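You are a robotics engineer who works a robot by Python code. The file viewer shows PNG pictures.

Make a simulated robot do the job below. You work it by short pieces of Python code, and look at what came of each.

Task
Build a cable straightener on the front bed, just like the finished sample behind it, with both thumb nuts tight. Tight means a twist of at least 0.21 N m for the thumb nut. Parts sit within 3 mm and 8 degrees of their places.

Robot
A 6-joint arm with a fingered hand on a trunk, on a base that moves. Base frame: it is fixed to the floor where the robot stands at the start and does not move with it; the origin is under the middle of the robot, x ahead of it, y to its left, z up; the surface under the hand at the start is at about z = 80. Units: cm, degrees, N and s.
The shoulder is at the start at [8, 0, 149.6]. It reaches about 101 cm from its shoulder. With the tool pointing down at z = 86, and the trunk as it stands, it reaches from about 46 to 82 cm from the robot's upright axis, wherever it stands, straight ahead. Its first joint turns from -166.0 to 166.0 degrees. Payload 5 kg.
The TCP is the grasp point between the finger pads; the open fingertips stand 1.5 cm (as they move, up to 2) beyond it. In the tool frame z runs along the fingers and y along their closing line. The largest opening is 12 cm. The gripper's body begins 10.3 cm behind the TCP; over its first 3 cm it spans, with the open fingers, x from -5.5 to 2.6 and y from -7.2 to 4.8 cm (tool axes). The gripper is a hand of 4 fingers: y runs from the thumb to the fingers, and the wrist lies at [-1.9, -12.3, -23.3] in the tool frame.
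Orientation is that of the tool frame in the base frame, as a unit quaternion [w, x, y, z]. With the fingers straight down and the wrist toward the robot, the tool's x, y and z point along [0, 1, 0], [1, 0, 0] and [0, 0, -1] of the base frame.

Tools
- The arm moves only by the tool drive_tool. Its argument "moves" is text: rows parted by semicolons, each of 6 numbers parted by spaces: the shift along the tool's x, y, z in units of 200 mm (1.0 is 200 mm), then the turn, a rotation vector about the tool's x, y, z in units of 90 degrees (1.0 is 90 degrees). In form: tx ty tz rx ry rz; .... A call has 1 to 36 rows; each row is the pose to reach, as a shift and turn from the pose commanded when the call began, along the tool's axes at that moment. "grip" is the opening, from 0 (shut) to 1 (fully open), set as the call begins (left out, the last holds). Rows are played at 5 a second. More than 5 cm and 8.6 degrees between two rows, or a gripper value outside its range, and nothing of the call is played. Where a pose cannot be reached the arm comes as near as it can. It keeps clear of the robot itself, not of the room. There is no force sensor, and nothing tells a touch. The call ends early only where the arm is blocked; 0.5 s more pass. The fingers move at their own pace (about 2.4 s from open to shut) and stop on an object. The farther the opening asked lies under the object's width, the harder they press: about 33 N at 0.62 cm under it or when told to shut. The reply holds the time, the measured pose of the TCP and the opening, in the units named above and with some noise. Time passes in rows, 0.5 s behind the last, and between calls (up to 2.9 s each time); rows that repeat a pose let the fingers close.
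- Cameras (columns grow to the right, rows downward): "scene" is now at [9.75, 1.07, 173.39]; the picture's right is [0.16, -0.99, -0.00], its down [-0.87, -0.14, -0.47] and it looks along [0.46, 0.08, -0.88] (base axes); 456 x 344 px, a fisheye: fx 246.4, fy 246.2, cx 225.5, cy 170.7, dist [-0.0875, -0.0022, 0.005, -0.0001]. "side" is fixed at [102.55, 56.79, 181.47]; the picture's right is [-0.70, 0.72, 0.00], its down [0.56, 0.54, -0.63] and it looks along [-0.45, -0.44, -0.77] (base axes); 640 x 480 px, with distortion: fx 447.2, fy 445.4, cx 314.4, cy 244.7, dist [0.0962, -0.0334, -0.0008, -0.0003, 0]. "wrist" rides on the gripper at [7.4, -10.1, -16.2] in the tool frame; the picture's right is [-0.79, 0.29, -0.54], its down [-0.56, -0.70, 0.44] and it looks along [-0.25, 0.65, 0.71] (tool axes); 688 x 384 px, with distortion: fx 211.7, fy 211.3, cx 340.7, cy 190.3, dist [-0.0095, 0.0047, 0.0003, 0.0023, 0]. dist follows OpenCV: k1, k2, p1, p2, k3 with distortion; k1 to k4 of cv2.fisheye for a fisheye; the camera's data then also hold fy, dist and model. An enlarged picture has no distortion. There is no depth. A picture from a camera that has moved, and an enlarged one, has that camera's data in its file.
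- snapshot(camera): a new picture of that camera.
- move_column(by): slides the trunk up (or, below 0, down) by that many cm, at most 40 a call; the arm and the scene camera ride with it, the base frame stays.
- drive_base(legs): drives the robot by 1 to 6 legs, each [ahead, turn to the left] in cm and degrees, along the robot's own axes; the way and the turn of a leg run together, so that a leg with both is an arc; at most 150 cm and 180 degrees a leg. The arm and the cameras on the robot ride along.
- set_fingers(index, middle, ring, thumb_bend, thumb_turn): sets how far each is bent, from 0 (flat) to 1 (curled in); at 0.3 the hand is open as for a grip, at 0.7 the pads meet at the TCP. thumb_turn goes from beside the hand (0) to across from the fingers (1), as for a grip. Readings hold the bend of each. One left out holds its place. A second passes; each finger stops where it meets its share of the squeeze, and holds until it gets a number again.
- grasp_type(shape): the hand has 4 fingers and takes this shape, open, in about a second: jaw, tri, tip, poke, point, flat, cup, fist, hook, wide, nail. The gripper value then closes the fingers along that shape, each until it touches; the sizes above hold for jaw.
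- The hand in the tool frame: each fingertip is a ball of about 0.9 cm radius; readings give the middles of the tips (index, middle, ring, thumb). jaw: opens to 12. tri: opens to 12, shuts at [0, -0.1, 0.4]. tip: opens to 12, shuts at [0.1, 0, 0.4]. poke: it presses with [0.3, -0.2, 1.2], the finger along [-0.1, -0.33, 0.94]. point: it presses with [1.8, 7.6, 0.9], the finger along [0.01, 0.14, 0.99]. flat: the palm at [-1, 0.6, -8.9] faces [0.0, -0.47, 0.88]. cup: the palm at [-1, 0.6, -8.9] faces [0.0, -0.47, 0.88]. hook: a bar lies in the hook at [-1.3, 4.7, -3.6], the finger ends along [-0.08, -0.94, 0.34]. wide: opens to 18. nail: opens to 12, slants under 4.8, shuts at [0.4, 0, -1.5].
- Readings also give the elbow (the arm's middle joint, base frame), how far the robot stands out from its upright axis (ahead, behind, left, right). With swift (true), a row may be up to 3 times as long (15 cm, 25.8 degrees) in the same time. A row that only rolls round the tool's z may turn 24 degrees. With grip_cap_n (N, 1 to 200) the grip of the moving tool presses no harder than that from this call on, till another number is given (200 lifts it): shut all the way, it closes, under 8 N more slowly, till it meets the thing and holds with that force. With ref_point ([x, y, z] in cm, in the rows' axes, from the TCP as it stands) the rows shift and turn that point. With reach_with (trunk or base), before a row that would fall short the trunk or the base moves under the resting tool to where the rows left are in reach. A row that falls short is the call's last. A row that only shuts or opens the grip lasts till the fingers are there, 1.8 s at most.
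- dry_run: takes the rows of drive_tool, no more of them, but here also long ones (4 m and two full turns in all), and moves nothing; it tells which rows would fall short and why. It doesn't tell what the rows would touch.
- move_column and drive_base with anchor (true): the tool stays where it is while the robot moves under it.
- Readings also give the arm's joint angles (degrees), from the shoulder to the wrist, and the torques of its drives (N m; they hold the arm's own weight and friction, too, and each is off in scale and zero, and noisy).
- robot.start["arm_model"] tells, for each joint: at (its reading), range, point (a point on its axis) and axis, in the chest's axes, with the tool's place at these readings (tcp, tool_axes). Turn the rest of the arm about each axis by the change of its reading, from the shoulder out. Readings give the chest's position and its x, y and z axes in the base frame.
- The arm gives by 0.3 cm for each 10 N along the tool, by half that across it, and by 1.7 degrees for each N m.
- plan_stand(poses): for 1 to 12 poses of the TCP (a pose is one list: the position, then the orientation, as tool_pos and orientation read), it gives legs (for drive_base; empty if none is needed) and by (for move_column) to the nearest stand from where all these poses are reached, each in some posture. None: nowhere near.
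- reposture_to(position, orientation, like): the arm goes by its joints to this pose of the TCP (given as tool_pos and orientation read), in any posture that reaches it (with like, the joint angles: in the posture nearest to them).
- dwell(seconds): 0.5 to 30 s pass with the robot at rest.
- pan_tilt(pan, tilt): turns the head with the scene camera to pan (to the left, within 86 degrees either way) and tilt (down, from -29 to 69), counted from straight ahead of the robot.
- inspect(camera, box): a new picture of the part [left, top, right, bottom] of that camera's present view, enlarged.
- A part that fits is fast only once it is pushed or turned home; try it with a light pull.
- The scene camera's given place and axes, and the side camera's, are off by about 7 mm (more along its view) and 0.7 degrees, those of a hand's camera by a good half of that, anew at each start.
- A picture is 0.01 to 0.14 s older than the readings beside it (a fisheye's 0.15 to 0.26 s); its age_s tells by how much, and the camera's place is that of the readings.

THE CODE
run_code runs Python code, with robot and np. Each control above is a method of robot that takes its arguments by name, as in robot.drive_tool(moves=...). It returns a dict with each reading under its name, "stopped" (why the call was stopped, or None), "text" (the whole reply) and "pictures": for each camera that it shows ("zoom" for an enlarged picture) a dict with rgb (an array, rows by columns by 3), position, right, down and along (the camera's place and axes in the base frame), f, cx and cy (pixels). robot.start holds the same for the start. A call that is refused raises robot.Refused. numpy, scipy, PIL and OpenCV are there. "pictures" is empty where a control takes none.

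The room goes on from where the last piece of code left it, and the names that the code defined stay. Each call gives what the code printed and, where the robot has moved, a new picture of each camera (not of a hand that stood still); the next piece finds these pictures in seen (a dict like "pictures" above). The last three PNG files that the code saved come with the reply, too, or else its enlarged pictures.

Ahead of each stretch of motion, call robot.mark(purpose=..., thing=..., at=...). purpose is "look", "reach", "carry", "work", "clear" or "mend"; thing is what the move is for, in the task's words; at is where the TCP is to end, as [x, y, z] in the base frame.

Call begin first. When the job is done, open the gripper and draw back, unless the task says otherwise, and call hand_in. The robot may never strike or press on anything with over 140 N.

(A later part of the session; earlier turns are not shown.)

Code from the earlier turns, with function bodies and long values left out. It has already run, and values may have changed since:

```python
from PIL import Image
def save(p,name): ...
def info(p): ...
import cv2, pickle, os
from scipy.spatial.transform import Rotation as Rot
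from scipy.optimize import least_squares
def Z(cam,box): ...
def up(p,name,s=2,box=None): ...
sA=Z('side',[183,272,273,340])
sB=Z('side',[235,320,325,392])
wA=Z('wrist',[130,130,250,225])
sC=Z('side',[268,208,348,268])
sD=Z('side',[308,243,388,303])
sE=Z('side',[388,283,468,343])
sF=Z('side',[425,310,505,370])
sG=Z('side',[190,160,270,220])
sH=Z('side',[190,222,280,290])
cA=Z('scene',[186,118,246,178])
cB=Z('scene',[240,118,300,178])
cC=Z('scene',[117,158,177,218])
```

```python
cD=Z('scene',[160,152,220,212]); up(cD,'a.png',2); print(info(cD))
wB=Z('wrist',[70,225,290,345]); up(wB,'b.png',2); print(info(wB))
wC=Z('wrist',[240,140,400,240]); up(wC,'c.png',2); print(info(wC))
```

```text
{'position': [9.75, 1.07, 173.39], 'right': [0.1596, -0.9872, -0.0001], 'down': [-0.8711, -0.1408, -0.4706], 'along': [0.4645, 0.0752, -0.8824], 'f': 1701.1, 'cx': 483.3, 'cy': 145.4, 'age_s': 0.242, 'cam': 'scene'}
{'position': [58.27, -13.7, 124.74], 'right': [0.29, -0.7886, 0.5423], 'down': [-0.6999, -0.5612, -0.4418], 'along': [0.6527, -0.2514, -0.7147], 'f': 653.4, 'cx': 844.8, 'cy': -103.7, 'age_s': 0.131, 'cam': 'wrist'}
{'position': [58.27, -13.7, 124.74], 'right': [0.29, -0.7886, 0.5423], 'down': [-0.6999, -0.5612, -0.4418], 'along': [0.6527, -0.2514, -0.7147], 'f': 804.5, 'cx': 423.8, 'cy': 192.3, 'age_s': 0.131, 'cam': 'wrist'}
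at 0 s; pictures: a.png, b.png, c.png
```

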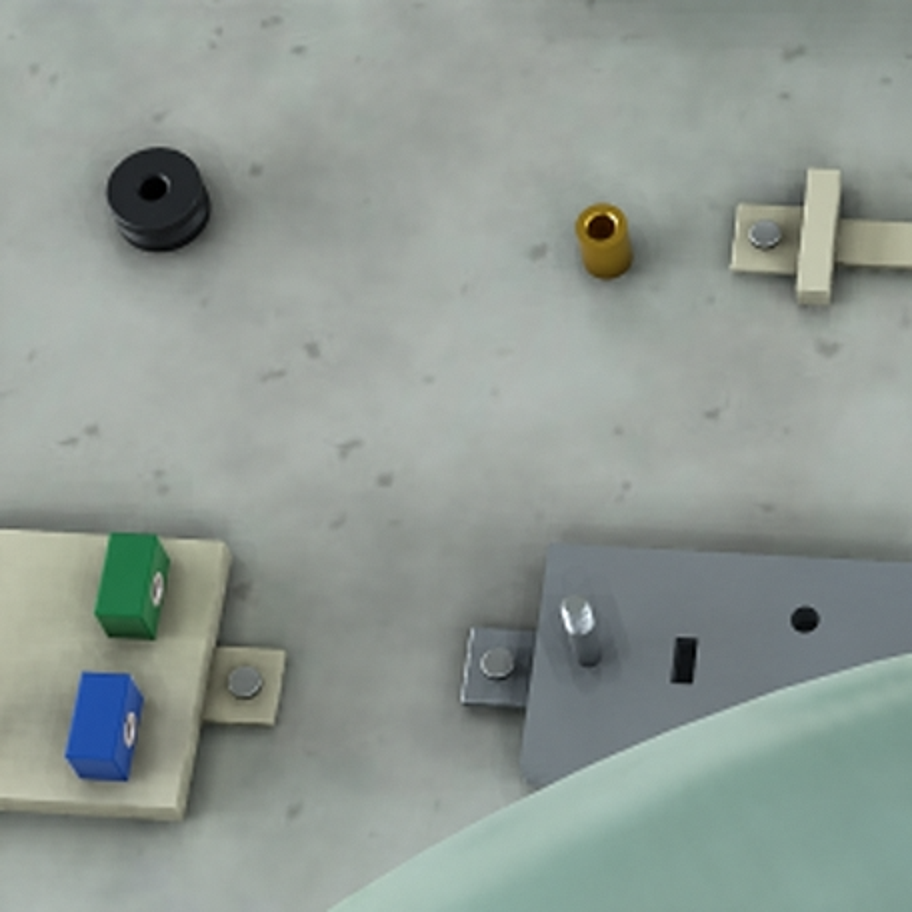

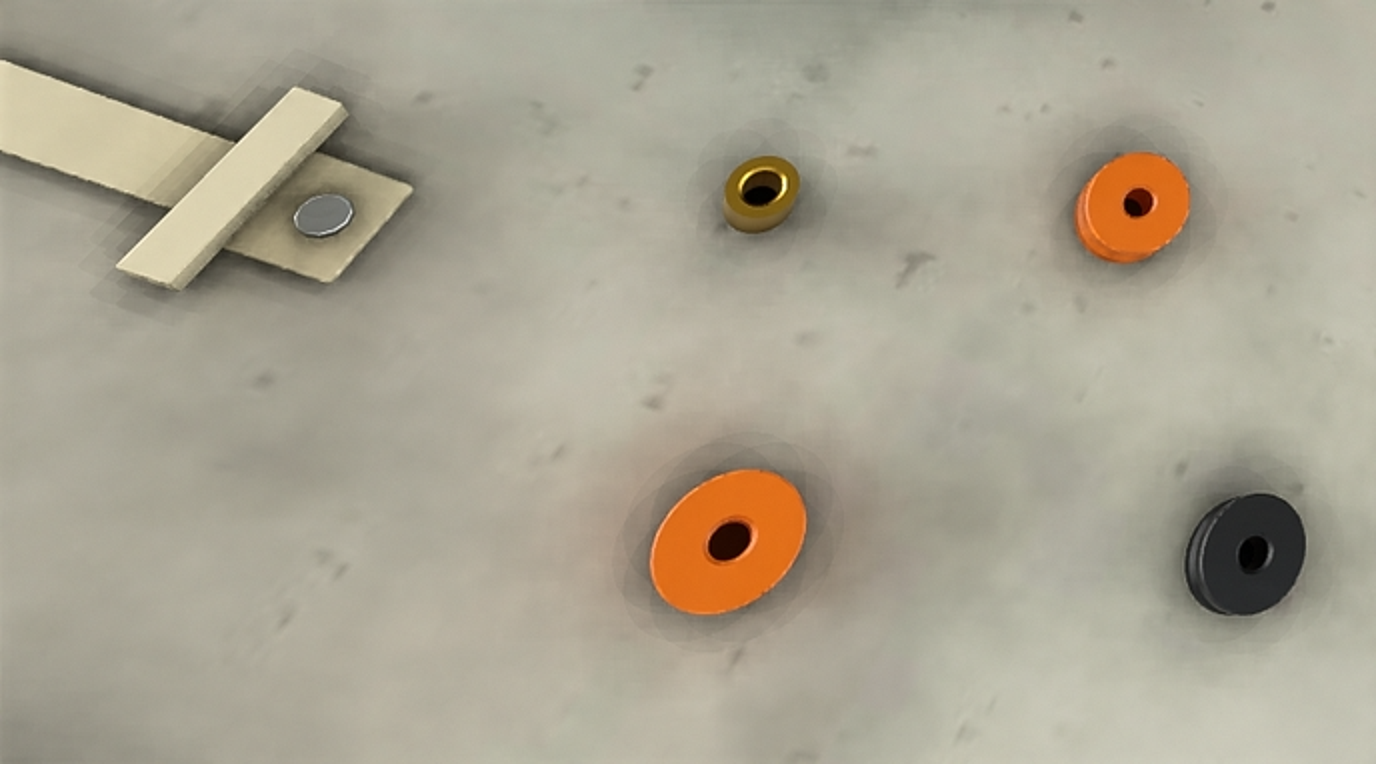

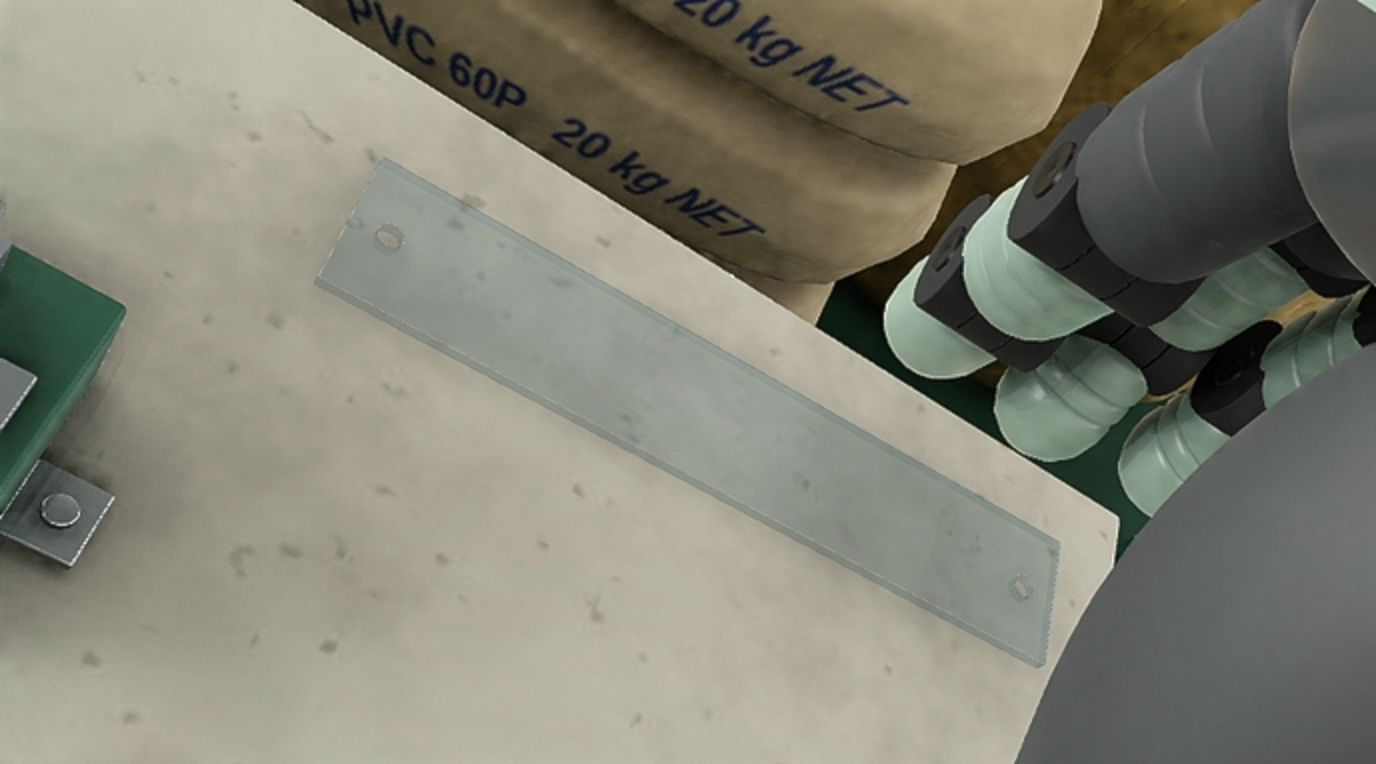

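```python
CORR={'side':np.zeros(6),'scene':np.zeros(6),'wrist':np.zeros(6)}
def camRT(p,corr=None):
    R=np.array([p['right'],p['down'],p['along']],float).T
    U,_,Vt=np.linalg.svd(R); R=U@Vt
    c=CORR[p['cam']] if corr is None else corr
    t=np.array(p['position'],float)+R@c[:3]
    R=R@Rot.from_rotvec(np.radians(c[3:])).as_matrix()
    return R,t
def proj(p,X,corr=None,s=1):
    R,t=camRT(p,corr); q=(np.asarray(X,float)-t)@R
    x=q[...,0]/q[...,2]; y=q[...,1]/q[...,2]
    if p.get('dist') is not None:
        d=p['dist']
        if p.get('model')=='fisheye':
            r=np.hypot(x,y); th=np.arctan(r); td=th*(1+d[0]*th**2+d[1]*th**4+d[2]*th**6+d[3]*th**8); k=td/np.maximum(r,1e-9); x=x*k;y=y*k
        else:
            r2=x*x+y*y; k=1+d[0]*r2+d[1]*r2**2+d[4]*r2**3
            x,y=x*k+2*d[2]*x*y+d[3]*(r2+2*x*x), y*k+d[2]*(r2+2*y*y)+2*d[3]*x*y
    uv=np.stack([p['f']*x+p['cx'],p.get('fy',p['f'])*y+p['cy']],-1)
    return (uv+0.5)*s-0.5
def ray(p,u,v,s=1,corr=None):
    R,t=camRT(p,corr); u=(u+.5)/s-.5; v=(v+.5)/s-.5
    d=R@np.array([(u-p['cx'])/p['f'],(v-p['cy'])/p['f'],1]); return t,d/np.linalg.norm(d)
def onz(p,u,v,z,s=2):
    t,d=ray(p,u,v,s); return t+d*(z-t[2])/d[2]
OBS=[]
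def add(p,d,s=2,sig=1.0):
    for k,(u,v) in d.items(): OBS.append((p,k,(u+.5)/s-.5,(v+.5)/s-.5,sig))
add(sA,dict(B4=(545,502),B3=(746,655),B2=(954,814),F3=(768,459),F2=(973,609),F1=(1185,767),restR=(1124,37),sstudR=(337,197)))
add(sB,dict(B2=(245,129),F1=(464,85),B1=(452,286),sstudL=(781,381),searL=(920,599),pearL=(1061,798)))
add(wA,dict(F2=(104,46),B3=(375,29),F3=(389,188),B4=(624,162),sstudR=(889,322),searR=(986,488),pearR=(1075,616)))
add(cA,dict(B1=(501,174),B2=(652,180),B3=(802,186),F1=(570,252),F2=(722,258),F3=(875,265),sstudL=(300,163),searL=(226,251),pearL=(150,319),restL=(389,721),spL=(226,713)))
add(cB,dict(B3=(17,196),B4=(168,203),F3=(91,275),sstudR=(373,210),searR=(441,306),pearR=(514,382),restR=(224,762),spR=(472,652),O1=(745,583),O2=(605,871),covL=(610,73)))
add(cC,dict(R5=(485,452),R6=(343,444),R7=(203,436),R1=(595,590),R2=(451,582),R3=(308,573),R4=(165,565),rearL=(111,526),rearR=(876,570),K1=(792,112)))
add(cD,dict(K1=(153,187),spL=(601,224),restL=(765,233),rearR=(245,681),bearL=(497,662),H1=(804,619),studL=(574,606)))
add(wB,dict(restR=(324,214),spR=(762,186),O1=(1138,202),O2=(729,540),K2=(1254,553)))
add(wC,dict(pearR=(60,510),covL=(389,236),covR=(1021,587)))
add(sC,dict(W=(532,120),studR=(311,265),bearR=(207,359),H4=(530,611),H3=(741,743),H2=(958,879),G3=(739,573),G2=(952,704),G1=(1172,838)))
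add(sD,dict(H2=(323,318),H3=(106,183),G2=(317,143),G1=(537,277),H1=(547,457),studL=(916,460),bearL=(1031,705)))
add(sE,dict(rearR=(177,267),R1=(701,354),R2=(957,507),R3=(1221,665),R5=(821,705),R6=(1087,870)))
add(sF,dict(R2=(383,83),R3=(648,242),R4=(921,407),R5=(246,282),R6=(513,447),R7=(790,618),rearL=(1020,718)))
add(sG,dict(O3=(238,403),N1=(575,206),N2=(810,381)))
add(sH,dict(K2=(198,121),O2=(726,310),O1=(171,519),spR=(608,618),restR=(1027,741),sstudR=(241,900)))
GROUPS=[['B1','B2','B3','B4','F1','F2','F3'],['R1','R2','R3','R4','R5','R6','R7'],['H1','H2','H3','H4','G1','G2','G3'],['studL','studR'],['sstudL','sstudR'],['searL','searR'],['pearL','pearR','restL','restR','rearL','rearR','bearL','bearR'],['O1','O2','O3','K1','K2','W'],['spL','spR'],['N1','N2'],['covL','covR']]
def BA(verbose=True):
    global P
    names=sorted({o[1] for o in OBS}); idx={n:i for i,n in enumerate(names)}
    cams=['side','scene','wrist']
    X0=[]
    for n in names:
        o=[o for o in OBS if o[1]==n][0]; X0.append(onz(o[0],o[2],o[3],82,1))
    x0=np.concatenate([np.concatenate([CORR[c] for c in cams]),np.ravel(X0)])
    def res(x):
        C={c:x[6*i:6*i+6] for i,c in enumerate(cams)}; X=x[18:].reshape(-1,3); r=[]
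        RT={}
        for p,n,u,v,sg in OBS:
            if id(p) not in RT: RT[id(p)]=camRT(p,C[p['cam']])
            R,t=RT[id(p)]; q=(X[idx[n]]-t)@R
            r+=[(p['f']*q[0]/q[2]+p['cx']-u)/sg,(p['f']*q[1]/q[2]+p['cy']-v)/sg]
        for c,(a,b) in dict(side=(.5,.45),scene=(.5,.45),wrist=(.28,.25)).items(): r+=list(C[c][:3]/a)+list(C[c][3:]/b)
        for g in GROUPS:
            z=np.array([X[idx[n],2] for n in g if n in idx]); r+=list((z-z.mean())/0.02)
        r+=list((X[:,2]-82)/30)
        return np.array(r)
    s=least_squares(res,x0)
    for i,c in enumerate(cams): CORR[c]=s.x[6*i:6*i+6]
    P={n:s.x[18:].reshape(-1,3)[idx[n]] for n in names}
    r=s.fun[:2*len(OBS)].reshape(-1,2)
    if verbose:
        print({c:np.round(CORR[c],2) for c in cams}); print('rms',np.sqrt((r**2).mean()))
        for o,e in zip(OBS,r):
            if np.hypot(*e)>1.5: print('bad',o[0]['cam'],o[1],np.round(e,1))
BA()
for n in P: print(n,np.round(P[n],2))
```

```text
{'side': array([-0.23,  0.24,  0.36, -0.3 ,  0.09,  0.32]), 'scene': array([-0.34, -0.38, -0.49,  0.36, -0.61,  0.3 ]), 'wrist': array([-0.01,  0.1 ,  0.02,  0.11,  0.07, -0.3 ])}
rms 0.26125568302327673
B1 [76.62 16.22 88.32]
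B2 [77.09 11.48 88.32]
B3 [77.55  6.75 88.32]
B4 [78.    2.03 88.32]
F1 [73.91 13.58 88.32]
F2 [74.36  8.84 88.32]
F3 [74.84  4.11 88.32]
G1 [44.34 10.71 82.65]
G2 [44.8   5.98 82.65]
G3 [45.25  1.24 82.65]
H1 [47.05 13.36 82.65]
H2 [47.53  8.64 82.65]
H3 [47.98  3.91 82.65]
H4 [48.43 -0.84 82.65]
K1 [58.25 36.08 82.56]
K2 [ 63.73 -25.4   82.56]
N1 [ 43.15 -40.53  82.  ]
N2 [ 43.2  -33.09  82.  ]
O1 [ 70.4  -17.52  82.56]
O2 [ 59.46 -13.67  82.56]
O3 [ 51.77 -40.32  82.56]
R1 [40.14 36.87 84.07]
R2 [39.7  41.3  84.08]
R3 [39.27 45.74 84.08]
R4 [38.85 50.18 84.08]
R5 [44.04 41.71 84.07]
R6 [43.62 46.15 84.08]
R7 [43.19 50.58 84.08]
W [39.98 -9.19 82.56]
bearL [44.71 22.08 81.59]
bearR [47.73 -9.96 81.59]
covL [ 91.26 -12.44  81.62]
covR [ 94.51 -38.42  81.62]
pearL [74.03 27.91 81.59]
pearR [77.64 -9.96 81.59]
rearL [40.7  53.75 81.58]
rearR [43.03 29.27 81.58]
restL [60.12 17.12 81.59]
restR [61.98 -2.01 81.58]
searL [74.32 24.95 85.56]
searR [77.39 -7.01 85.56]
spL [58.85 21.91 83.03]
spR [66.22 -9.15 83.03]
sstudL [74.59 22.18 90.19]
sstudR [77.14 -4.25 90.19]
studL [44.98 19.32 86.24]
studR [47.51 -7.11 86.24]
at 0 s; pictures: none, as the robot has not moved
```

```python
AM=robot.start['arm_model']
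JAT=np.array(AM['at']); JP=np.array(AM['point']); JA=np.array(AM['axis']); JR=np.array(AM['range'])
T0R=np.array(AM['tool_axes']).T; T0p=np.array(AM['tcp'])
def fk(q,pts=False):
    R=np.eye(3); t=np.zeros(3); out=[]; ax=[]
    for i in range(7):
        out.append(R@JP[i]+t); ax.append(R@JA[i])
        if i==2: continue
        Ri=Rot.from_rotvec(JA[i]/np.linalg.norm(JA[i])*np.radians(q[i]-JAT[i])).as_matrix()
        t=R@(JP[i]-Ri@JP[i])+t; R=R@Ri
    if pts: return R@T0p+t,R@T0R,np.array(out),np.array(ax)
    return R@T0p+t,R@T0R
RD=np.array([[0,1,0],[1,0,0],[0,0,-1.]]).T
def Ry(yaw,lean=None):
    R=Rot.from_euler('z',yaw,degrees=True).as_matrix()@RD
    if lean is not None: R=R@Rot.from_rotvec(np.radians(lean)).as_matrix()
    return R
def quat(R):
    x,y,z,w=Rot.from_matrix(R).as_quat(); return [w,x,y,z]
def q2R(q): return Rot.from_quat([q[1],q[2],q[3],q[0]]).as_matrix()
act=[0,1,3,4,5,6]
def ik(pos,R,chest=(0,0,149.6),q0=None):
    q=np.array(JAT if q0 is None else q0,float); pos=np.array(pos)-np.array(chest)
    for it in range(100):
        p,Rc,pt,ax=fk(q,True)
        e=np.concatenate([pos-p,30*Rot.from_matrix(R@Rc.T).as_rotvec()])
        if np.linalg.norm(e)<1e-3: break
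        J=np.array([np.concatenate([np.cross(ax[i],p-pt[i]),30*ax[i]]) for i in act]).T
        dq=np.linalg.solve(J.T@J+0.5*np.eye(6),J.T@e); m=np.abs(dq).max()
        if m>0.25: dq*=0.25/m
        q[act]+=np.degrees(dq); q=np.clip(q,JR[:,0],JR[:,1])
    return q,np.linalg.norm(e),pt[3]+np.array(chest)
for name,pos in [('bed',[46,6,84]),('rack',[41,45,84]),('W',[40,-9,82.5]),('N',[43,-40,82.5]),('O1',[70,-17.5,82.5]),('cov',[92.9,-25.4,82.5])]:
    for yaw in [-90,-45,0,45,90]:
        q,e,el=ik(pos,Ry(yaw)); print(name,yaw,np.round(q),round(e,2),np.round(el))
```

```text
bed -90 [ -27.    3.    0.   90.  -34. -109.  110.] 0.0 [ 14.   3. 109.]
bed -45 [-25. -10.   0. 104. -35. -82.  72.] 0.0 [  5.  -1. 109.]
bed 0 [ -9. -17.   0. 110.  -6. -56.  11.] 0.0 [ -0.  -1. 110.]
bed 45 [  8. -10.   0. 104.  30. -72. -56.] 0.0 [  5.   0. 109.]
bed 90 [  9.   3.   0.  90.  37. -98. -95.] 0.0 [ 14.  -1. 109.]
rack -90 [ -61.   45.    0.   25.  -17. -102.  153.] 2.2 [ 24.  30. 128.]
rack -45 [-66.  31.   0.  50. -34. -95. 113.] 0.0 [ 18.  22. 117.]
rack 0 [-64.  14.   0.  76. -34. -75.  69.] 0.0 [ 14.  12. 111.]
rack 45 [-54.   8.   0.  85.  -6. -56.  10.] 0.0 [ 13.   7. 110.]
rack 90 [-43.  14.   0.  76.  29. -66. -53.] 0.0 [ 18.   9. 111.]
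W -90 [ -6. -11.   0. 102. -37. -95.  94.] 0.0 [  4.  -0. 109.]
W -45 [  4. -22.   0. 111. -26. -62.  48.] 0.0 [ -4.   1. 110.]
W 0 [ 29. -22.   0. 110.  20. -57. -35.] 0.0 [ -2.   6. 110.]
W 45 [ 38.  -9.   0. 101.  37. -87. -83.] 0.0 [  6.   2. 109.]
W 90 [  32.    3.    0.   88.   33. -109. -116.] 0.0 [ 13.  -3. 109.]
N -90 [ 40.   8.   0.  82. -30. -67.  56.] 0.0 [ 15.  -6. 110.]
N -45 [ 53.   5.   0.  86.   6. -54.  -9.] 0.0 [ 12.  -6. 109.]
N 0 [ 62.  14.   0.  73.  34. -71. -68.] 0.0 [ 15. -12. 111.]
N 45 [  61.   32.    0.   45.   35.  -89. -111.] 0.0 [ 20. -22. 117.]
N 90 [  55.   54.    0.    4.   20.  -89. -151.] 2.41 [ 27. -27. 125.]
O1 -90 [  5.  42.   0.  26. -40. -70. 100.] 0.0 [ 38.  -3. 122.]
O1 -45 [ 11.  23.   0.  60. -25. -54.  43.] 0.0 [ 27.  -4. 114.]
O1 0 [ 21.  24.   0.  58.  17. -49. -29.] 0.0 [ 27.  -7. 114.]
O1 45 [ 27.  50.   0.   9.  44. -55. -96.] 0.19 [ 37. -15. 125.]
O1 90 [  25.   57.    0.    2.   31.  -77. -127.] 7.5 [ 39. -14. 127.]
cov -90 [  9.  51.   0.  24. -31. -65.  86.] 18.3 [ 44.  -6. 131.]
cov -45 [ 14.  54.   0.  11. -22. -31.  43.] 13.79 [ 40.  -8. 125.]
cov 0 [ 21.  55.   0.  10.  12. -28. -25.] 14.08 [ 39. -12. 126.]
cov 45 [ 24.  58.   0.  10.  31. -51. -79.] 19.63 [ 39. -14. 127.]
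cov 90 [  24.   60.    0.   10.   28.  -76. -117.] 25.86 [ 40. -14. 129.]
at 0 s; pictures: none, as the robot has not moved
```

```python
Y0=5.5
def pose(p,yaw): return [float(x) for x in list(p)+quat(Ry(yaw))]
ps=[pose([38.85,50.2,84],Y0),pose([44.3,10.7,84],Y0),pose([45.2,1.2,84],Y0),pose([40,-9.2,82.5],Y0),pose([43.1,-40.5,82.5],Y0),pose([70.4,-17.5,82.5],Y0),pose([47.5,-7.1,86],80),pose([47.5,-7.1,86],-80),pose([45,19.3,86],80),pose([45,19.3,86],-80)]
r=robot.plan_stand(poses=ps); print(r['text'])
r=robot.plan_stand(poses=[pose([92.9,-25.4,82.5],7)]); print(r['text'])
for bx,cz in [(-10,149.6),(-10,145),(-12,145),(-14,143)]:
    print(bx,cz)
    for name,pos in [('bed',[45.2,1.2,84]),('rack',[38.85,50.2,84]),('rack7',[43.2,50.6,84]),('W',[40,-9,82.5]),('N',[43,-40,82.5]),('O1',[70.4,-17.5,82.5]),('O3',[51.8,-40.3,82.5]),('K1',[58.2,36,82.5])]:
        q,e,el=ik(pos,Ry(Y0),chest=(bx,0,cz)); print('  ',name,np.round(q),round(e,2),np.round(el-[bx,0,0]))
```

```text
legs: None
by: None
legs: [[0.0, -18.4], [23.72, 0.0], [0.0, 18.4]]
by: -20.0
-10 149.6
   bed [  3.  -4.   0.  98.   6. -58. -10.] 0.0 [  9.  -0. 109.]
   rack [-59.  27.   0.  56. -33. -63.  63.] 0.0 [ 19.  19. 115.]
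   rack7 [-55.  33.   0.  47. -33. -58.  62.] 0.0 [ 22.  21. 117.]
   W [ 22.  -8.   0.  99.  19. -59. -33.] 0.0 [  6.   1. 109.]
   N [ 53.  26.   0.  56.  35. -64. -69.] 0.0 [ 21. -17. 115.]
   O1 [ 19.  50.   0.  11.  27. -29. -43.] 2.7 [ 37. -10. 123.]
   O3 [ 46.  42.   0.  27.  38. -50. -72.] 0.0 [ 29. -22. 122.]
   K1 [-34.  35.   0.  40. -25. -44.  42.] 0.0 [ 30.  15. 119.]
-10 145
   bed [  3.  -4.   0. 106.   6. -65.  -9.] 0.0 [  9.  -0. 104.]
   rack [-59.  26.   0.  66. -31. -70.  58.] 0.0 [ 19.  18. 110.]
   rack7 [-55.  31.   0.  58. -30. -66.  56.] 0.0 [ 22.  20. 112.]
   W [ 22.  -8.   0. 107.  18. -67. -30.] 0.0 [  6.   1. 104.]
   N [ 53.  24.   0.  66.  33. -72. -63.] 0.0 [ 20. -16. 109.]
   O1 [ 19.  49.   0.  21.  24. -38. -39.] 0.0 [ 39. -11. 121.]
   O3 [ 46.  36.   0.  46.  33. -61. -62.] 0.0 [ 27. -20. 114.]
   K1 [-34.  32.   0.  53. -21. -54.  37.] 0.0 [ 28.  14. 112.]
-12 145
   bed [  3.  -1.   0. 103.   6. -65.  -9.] 0.0 [ 11.  -0. 104.]
   rack [-57.  28.   0.  63. -30. -69.  57.] 0.0 [ 20.  19. 111.]
   rack7 [-53.  33.   0.  54. -30. -64.  56.] 0.0 [ 23.  20. 113.]
   W [ 21.  -5.   0. 105.  17. -66. -29.] 0.0 [  8.   0. 104.]
   N [ 51.  26.   0.  63.  32. -70. -63.] 0.0 [ 22. -17. 110.]
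   O1 [ 18.  55.   0.  10.  25. -32. -40.] 1.83 [ 39. -10. 121.]
   O3 [ 45.  40.   0.  39.  33. -58. -63.] 0.0 [ 29. -20. 116.]
   K1 [-33.  36.   0.  47. -21. -51.  37.] 0.0 [ 30.  15. 114.]
-14 143
   bed [  3.   2.   0. 103.   5. -68.  -9.] 0.0 [ 13.  -0. 102.]
   rack [-55.  29.   0.  64. -29. -70.  54.] 0.0 [ 21.  19. 109.]
   rack7 [-52.  35.   0.  54. -29. -65.  53.] 0.0 [ 24.  21. 112.]
   W [ 20.  -3.   0. 105.  16. -69. -26.] 0.0 [ 10.  -1. 102.]
   N [ 49.  28.   0.  63.  31. -71. -60.] 0.0 [ 23. -17. 109.]
   O1 [ 18.  57.   0.  10.  23. -33. -38.] 2.45 [ 40. -10. 120.]
   O3 [ 43.  42.   0.  38.  32. -58. -61.] 0.0 [ 30. -21. 116.]
   K1 [-32.  38.   0.  45. -20. -51.  35.] 0.0 [ 32.  15. 114.]
at 0 s; pictures: scene, wrist, side
```

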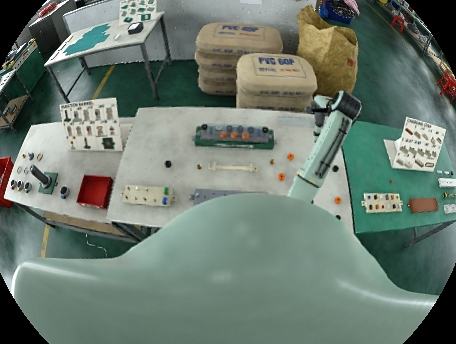

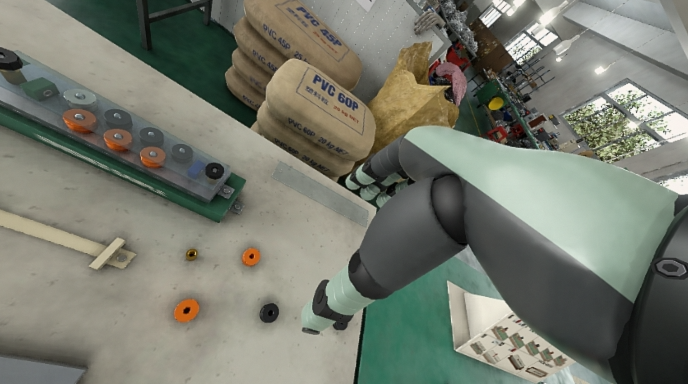

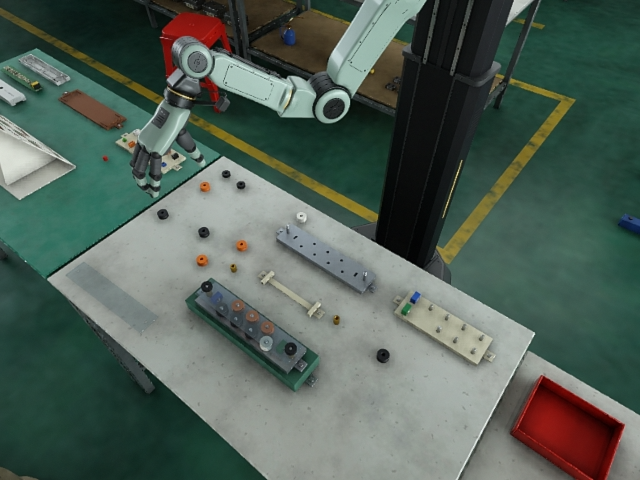

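```python
CMDp=np.array([68.3,-21.1,108.6]); CMDR=Ry(0)
def row(p,R):
    t=CMDR.T@(np.array(p)-CMDp)/20; rv=Rot.from_matrix(CMDR.T@R).as_rotvec()/(np.pi/2)
    return ' '.join('%.5f'%x for x in list(t)+list(rv))
def dry(poses): return robot.dry_run(moves='; '.join(row(p,R) for p,R in poses))
for z in [84,90,96]:
    r=dry([([x,0,z],Ry(5.5)) for x in [60,54,52,50,48,46,44,42]]); print(z,r['text'])
```

```text
84 would fall short: row 7, 8 (row 7: the arm would meet the robot's body; short by 2.2 cm and 0.0 degrees; the last pose is in reach with the trunk moved by -20.0 cm; with reach_with the robot looks for a place from which the rows are in reach)
fingertips at the last pose, as now bent (base frame): [[48.7, 1.4, 83.6], [49.0, -0.7, 83.5], [49.2, -2.9, 84.0], [35.1, -0.7, 83.8]]
90 would fall short: row 7, 8 (row 7: the arm would meet the robot's body; short by 1.9 cm and 0.0 degrees; the last pose is in reach with the trunk moved by -15.0 cm; with reach_with the robot looks for a place from which the rows are in reach)
fingertips at the last pose, as now bent (base frame): [[48.7, 1.4, 89.6], [49.0, -0.7, 89.5], [49.2, -2.9, 90.0], [35.1, -0.7, 89.8]]
96 would fall short: row 7, 8 (row 7: the arm would meet the robot's body; short by 0.8 cm and 0.0 degrees; the last pose is in reach with the trunk moved by -10.0 cm; with reach_with the robot looks for a place from which the rows are in reach)
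fingertips at the last pose, as now bent (base frame): [[48.7, 1.4, 95.6], [49.0, -0.7, 95.5], [49.2, -2.9, 96.0], [35.1, -0.7, 95.8]]
at 0 s; pictures: scene, wrist, side
```

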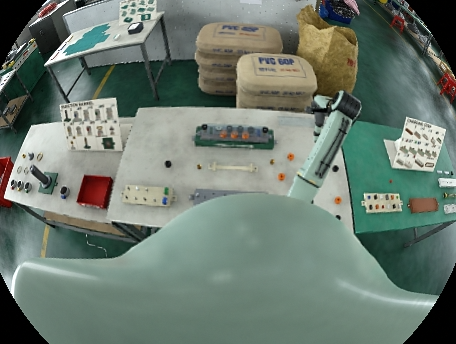

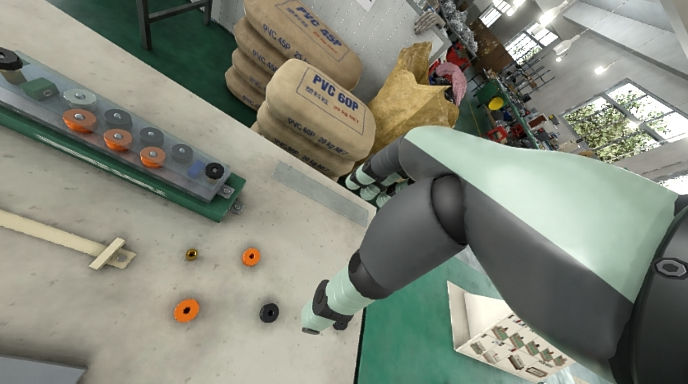

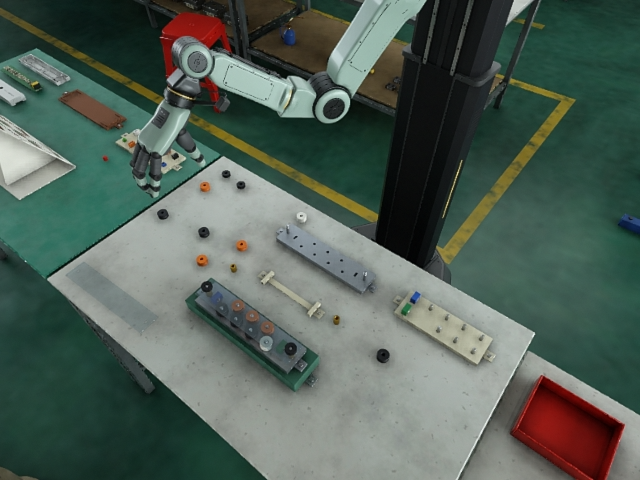

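```python
sHand0=Z('side',[120,130,220,205])
r=robot.snapshot(camera='wrist'); print(r.keys())
robot.mark(purpose='reach',thing='first pin in the rack (stand where bed and parts are in reach)',at=[59.3,-21.1,103.6])
r=robot.drive_base(legs=[[-9,0]]); print(r['text'])
r=robot.move_column(by=-5); print(r['text'])
r=robot.grasp_type(shape='tip'); print(r['text'])
```

```text
dict_keys(['stopped', 'text', 'taken', 'pictures'])
time_s: 1.6
tool_pos: [58.89, -21.11, 108.68]
orientation: [0.001, 0.707, 0.707, -0.001]
opening: 11.96
shape: jaw
bend: [0.3, 0.3, 0.3, 0.3, 0.97]
fingertips: [[0.75, 6.79, 0.41], [-1.41, 6.92, 0.45], [-3.61, 6.91, 0.04], [-0.03, -6.87, 0.15]]
joint angles: [25.7, 28.9, 0.0, 95.7, 15.1, -90.4, -20.9]
joint torques: [0.56, 21.49, -1.33, 9.9, 0.75, 1.58, 0.07]
elbow: [19.51, -9.89, 115.69]
trunk travel left (down, up): [-77.5, 6.5]
robot x, y, heading: [-9.2, 0.19, -0.1]
stands out: [77.3, 29.6, 33.8, 33.8]
chest position: [-9.34, -0.0, 149.51]
chest axes: [[1.0, -0.0001, 0.0013], [0.0001, 1.0, 0.0], [-0.0013, 0.0, 1.0]]
head pan, tilt: [9.2, 61.9]
time_s: 2.8
tool_pos: [59.1, -21.15, 103.55]
orientation: [0.0, 0.707, 0.707, -0.001]
opening: 11.96
shape: jaw
bend: [0.3, 0.3, 0.3, 0.3, 0.97]
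fingertips: [[0.75, 6.79, 0.41], [-1.41, 6.92, 0.45], [-3.61, 6.91, 0.04], [-0.03, -6.87, 0.15]]
joint angles: [25.7, 28.9, 0.0, 95.5, 15.1, -90.3, -20.9]
joint torques: [0.37, 22.18, -0.66, 9.02, 0.73, 1.45, 0.05]
elbow: [19.25, -10.19, 110.73]
trunk travel left (down, up): [-72.5, 11.5]
robot x, y, heading: [-9.18, 0.19, -0.1]
stands out: [77.5, 29.6, 33.8, 33.8]
chest position: [-9.31, -0.13, 144.6]
chest axes: [[1.0, 0.0, 0.0], [0.0, 1.0, 0.0], [0.0, 0.0, 1.0]]
head pan, tilt: [9.2, 61.9]
time_s: 3.7
tool_pos: [59.09, -21.15, 103.52]
orientation: [0.0, 0.707, 0.707, -0.001]
opening: 11.62
shape: tip
bend: [0.32, 0.9, 0.93, 0.3, 0.97]
fingertips: [[0.03, 6.26, 0.51], [-1.17, -0.31, -5.01], [-3.3, -0.8, -6.21], [-0.05, -7.01, 0.22]]
joint angles: [25.7, 28.9, 0.0, 95.6, 15.1, -90.2, -20.9]
joint torques: [0.83, 23.0, -0.77, 9.5, 0.63, 1.42, 0.09]
elbow: [19.25, -10.19, 110.73]
trunk travel left (down, up): [-72.5, 11.5]
robot x, y, heading: [-9.18, 0.19, -0.1]
stands out: [75.8, 29.6, 33.8, 33.8]
chest position: [-9.31, -0.13, 144.59]
chest axes: [[1.0, 0.0, 0.0], [0.0, 1.0, 0.0001], [0.0, -0.0001, 1.0]]
head pan, tilt: [9.2, 61.9]
at 4 s; pictures: scene, wrist, side, 033_zoom.png
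```

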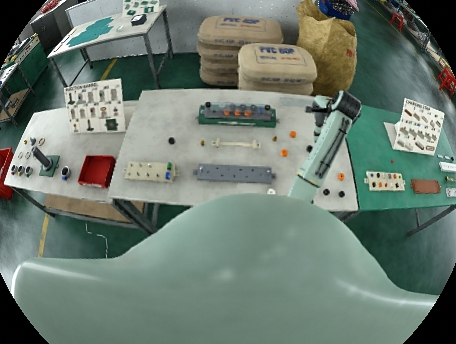

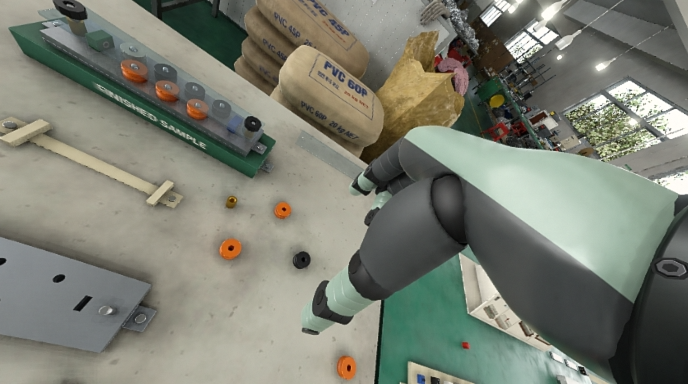

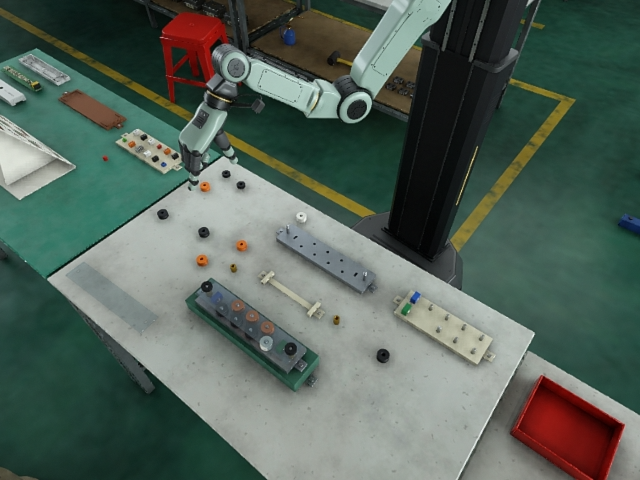

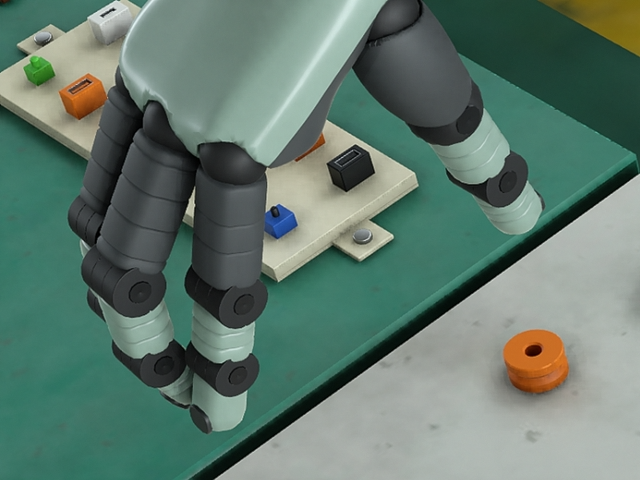

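```python
from scipy.ndimage import map_coordinates, gaussian_filter1d, gaussian_filter
SZ={'side':(640,480),'wrist':(688,384),'scene':(456,344)}
FULL={}
def snap(cam):
    p=robot.snapshot(camera=cam)['pictures'][cam]; p['cam']=cam; FULL[cam]=p; return p
def look(cam,X,zoom=6,fresh=False):
    if fresh or cam not in FULL: snap(cam)
    u,v=proj(FULL[cam],X); W,H=SZ[cam]; w=W/zoom/2; h=H/zoom/2
    if cam=='scene': w=h=W/zoom/2*0.85
    u=np.clip(u,w,W-w); v=np.clip(v,h,H-h)
    return Z(cam,[round(u-w),round(v-h),round(u+w),round(v+h)])
def samp(p,X):
    uv=proj(p,X); im=p['rgb'].astype(float)
    return np.stack([map_coordinates(im[...,c],[uv[...,1],uv[...,0]],order=1,mode='nearest') for c in range(3)],-1)
def ortho(p,X,half=1.5,n=200):
    g=np.linspace(half,-half,n); GX,GY=np.meshgrid(g,g,indexing='ij')
    return samp(p,np.stack([X[0]+GX,X[1]+GY,np.full_like(GX,X[2])],-1)).astype(np.uint8)
def circ(p,X,r0,pol=0,win=0.25,srch=0.5,fixr=False,arc=None):
    """circle on the level plane through X; pol +1: brighter outside, -1: darker outside, 0 any"""
    X=np.array(X,float); th=np.radians(np.arange(0,360,5) if arc is None else np.arange(arc[0],arc[1],4)); D=np.stack([np.cos(th),np.sin(th),0*th],-1)
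    def score(a,b):
        d=b-a
        return np.linalg.norm(d,axis=-1) if pol==0 else pol*d.mean(-1)
    if srch>0:
        g=np.arange(-srch,srch+1e-6,0.04); GX,GY=np.meshgrid(g,g,indexing='ij'); C=X+np.stack([GX,GY,0*GX],-1).reshape(-1,3)
        sc=score(samp(p,C[:,None]+D*(r0-0.05)),samp(p,C[:,None]+D*(r0+0.05))); sc=np.sign(sc)*np.sqrt(np.abs(sc))
        X=C[np.argmax(sc.mean(1))].copy()
    r=r0
    for w in [min(win,0.12),0.08,0.06]:
        rs=np.arange(r-w-0.03,r+w+0.03,0.005); S=gaussian_filter1d(samp(p,X+D[:,None]*rs[None,:,None]),3,axis=1)
        G=score(S[:,:-2],S[:,2:]); k=np.argmax(G[:,5:-5],1)+5; re=rs[k+1]; wt=np.sqrt(np.maximum(G[np.arange(len(th)),k],1e-3)); wt/=np.median(wt); wt=np.minimum(wt,1.2)
        E=X[:2]+D[:,:2]*re[:,None]
        s=least_squares(lambda x:wt*(np.hypot(*(E-x[:2]).T)-(r0 if fixr else x[2])),[X[0],X[1],r],loss='cauchy',f_scale=0.012)
        X[:2]=s.x[:2]; r=r0 if fixr else s.x[2]
    return X,r,np.median(np.abs(s.fun))
def tile(ims,name,cols=6):
    h,w=ims[0].shape[:2]; rows=(len(ims)+cols-1)//cols; o=np.zeros((rows*h,min(cols,len(ims))*w,3),np.uint8)
    for i,m in enumerate(ims): o[i//cols*h:(i//cols+1)*h,i%cols*w:(i%cols+1)*w]=m
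    Image.fromarray(o).save(name)
def ovl(p,X,r,half=None,n=200,txt=''):
    half=half or r*2; m=np.ascontiguousarray(ortho(p,X,half,n))
    for a in np.radians(np.arange(0,360,15)):
        cv2.circle(m,(int(round(n/2-.5+np.cos(a)*r/half*(n-1)/2)),int(round(n/2-.5+np.sin(a)*r/half*(n-1)/2))),1,(255,0,0),-1)
    cv2.putText(m,txt,(3,14),0,0.5,(255,255,0),1); return m
FE={}
for n in ['H1','H2','H3','H4','G1','G2','G3']: FE[n]=(0.41,1)
for n in ['bearL','bearR','restL','restR','rearL','rearR','pearL','pearR','searL','searR']: FE[n]=(0.41,0)
for n in ['O1','O2','O3','K1','K2','W']: FE[n]=(1.48,0)
def measure(cam,names,show=None,srch=0.5):
    snap(cam); out={}; ims=[]
    for n in names:
        u,v=proj(FULL[cam],P[n]); W,H=SZ[cam]
        if not(6<u<W-6 and 6<v<H-6): continue
        p=look(cam,P[n]); X,r,e=circ(p,P[n],FE[n][0],FE[n][1],srch=srch)
        print(cam,n,np.round(X-P[n],3)[:2],round(r,3),round(e,3)); out[n]=(p,X,r,e); ims.append(ovl(p,X,r,txt=n))
    if show and ims: tile(ims,show)
    return out
mS=measure('side',list(FE),'a.png'); mW1=measure('wrist',list(FE),'b.png'); mC1=measure('scene',list(FE),'c.png')
```

```text
side H1 [0.025 0.008] 0.41 0.005
side H2 [ 0.002 -0.006] 0.408 0.005
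side H3 [ 0.006 -0.011] 0.408 0.005
side H4 [0.012 0.003] 0.409 0.005
side G1 [ 0.007 -0.002] 0.409 0.005
side G2 [-0.004  0.001] 0.406 0.005
side G3 [0.003 0.008] 0.408 0.005
side bearL [-0.019 -0.016] 0.469 0.009
side bearR [-0.015  0.015] 0.437 0.012
side restL [0.074 0.031] 0.443 0.01
side restR [0.033 0.039] 0.447 0.011
side rearL [ 0.02  -0.007] 0.448 0.012
side rearR [0.03  0.031] 0.467 0.011
side pearL [-0.01  -0.013] 0.469 0.006
side pearR [-0.432 -0.014] 0.47 0.017
side searL [ 0.005 -0.012] 0.469 0.008
side searR [ 0.178 -0.452] 0.363 0.012
side O1 [0.036 0.014] 1.474 0.011
side O2 [0.042 0.008] 1.477 0.01
side O3 [ 0.014 -0.026] 1.48 0.007
side K1 [-0.015 -0.017] 1.443 0.006
side K2 [0.035 0.017] 1.475 0.006
side W [0.021 0.005] 1.486 0.009
wrist H4 [-0.155 -0.124] 0.413 0.0
wrist bearR [-0.076 -0.001] 0.464 0.004
wrist restL [-0.108 -0.099] 0.476 0.005
wrist restR [-0.18  -0.139] 0.466 0.006
wrist pearL [-0.166 -0.381] 0.461 0.016
wrist pearR [-0.193 -0.128] 0.454 0.008
wrist searL [-0.057 -0.018] 0.471 0.008
wrist searR [-0.203 -0.14 ] 0.467 0.007
wrist O1 [-0.214 -0.111] 1.475 0.005
wrist O2 [-0.154 -0.114] 1.479 0.004
wrist O3 [-0.149  0.006] 1.473 0.003
wrist K2 [-0.183 -0.054] 1.467 0.005
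scene H1 [-0.094  0.021] 0.399 0.005
scene H2 [-0.127 -0.017] 0.404 0.006
scene H3 [-0.139 -0.047] 0.404 0.007
scene H4 [-0.095  0.006] 0.409 0.007
scene G1 [-0.096  0.012] 0.4 0.005
scene G2 [-0.135 -0.017] 0.405 0.006
scene G3 [-0.095  0.018] 0.402 0.008
scene bearL [-0.074  0.018] 0.47 0.012
scene bearR [0.02  0.156] 0.439 0.011
scene restL [-0.166 -0.005] 0.425 0.019
scene restR [-0.154 -0.012] 0.481 0.017
scene rearL [-0.107 -0.076] 0.446 0.017
scene rearR [-0.088  0.017] 0.477 0.015
scene pearL [-0.119  0.076] 0.447 0.018
scene pearR [-0.143  0.002] 0.469 0.017
scene searL [-0.122  0.04 ] 0.464 0.018
scene searR [-0.212  0.04 ] 0.417 0.015
scene O1 [-0.135  0.   ] 1.486 0.011
scene O2 [-0.128 -0.005] 1.487 0.01
scene O3 [-0.073 -0.005] 1.486 0.013
scene K1 [-0.091  0.019] 1.464 0.011
scene K2 [-0.108  0.028] 1.482 0.012
scene W [-0.036  0.05 ] 1.484 0.01
at 4 s; pictures: a.png, b.png, c.png
```

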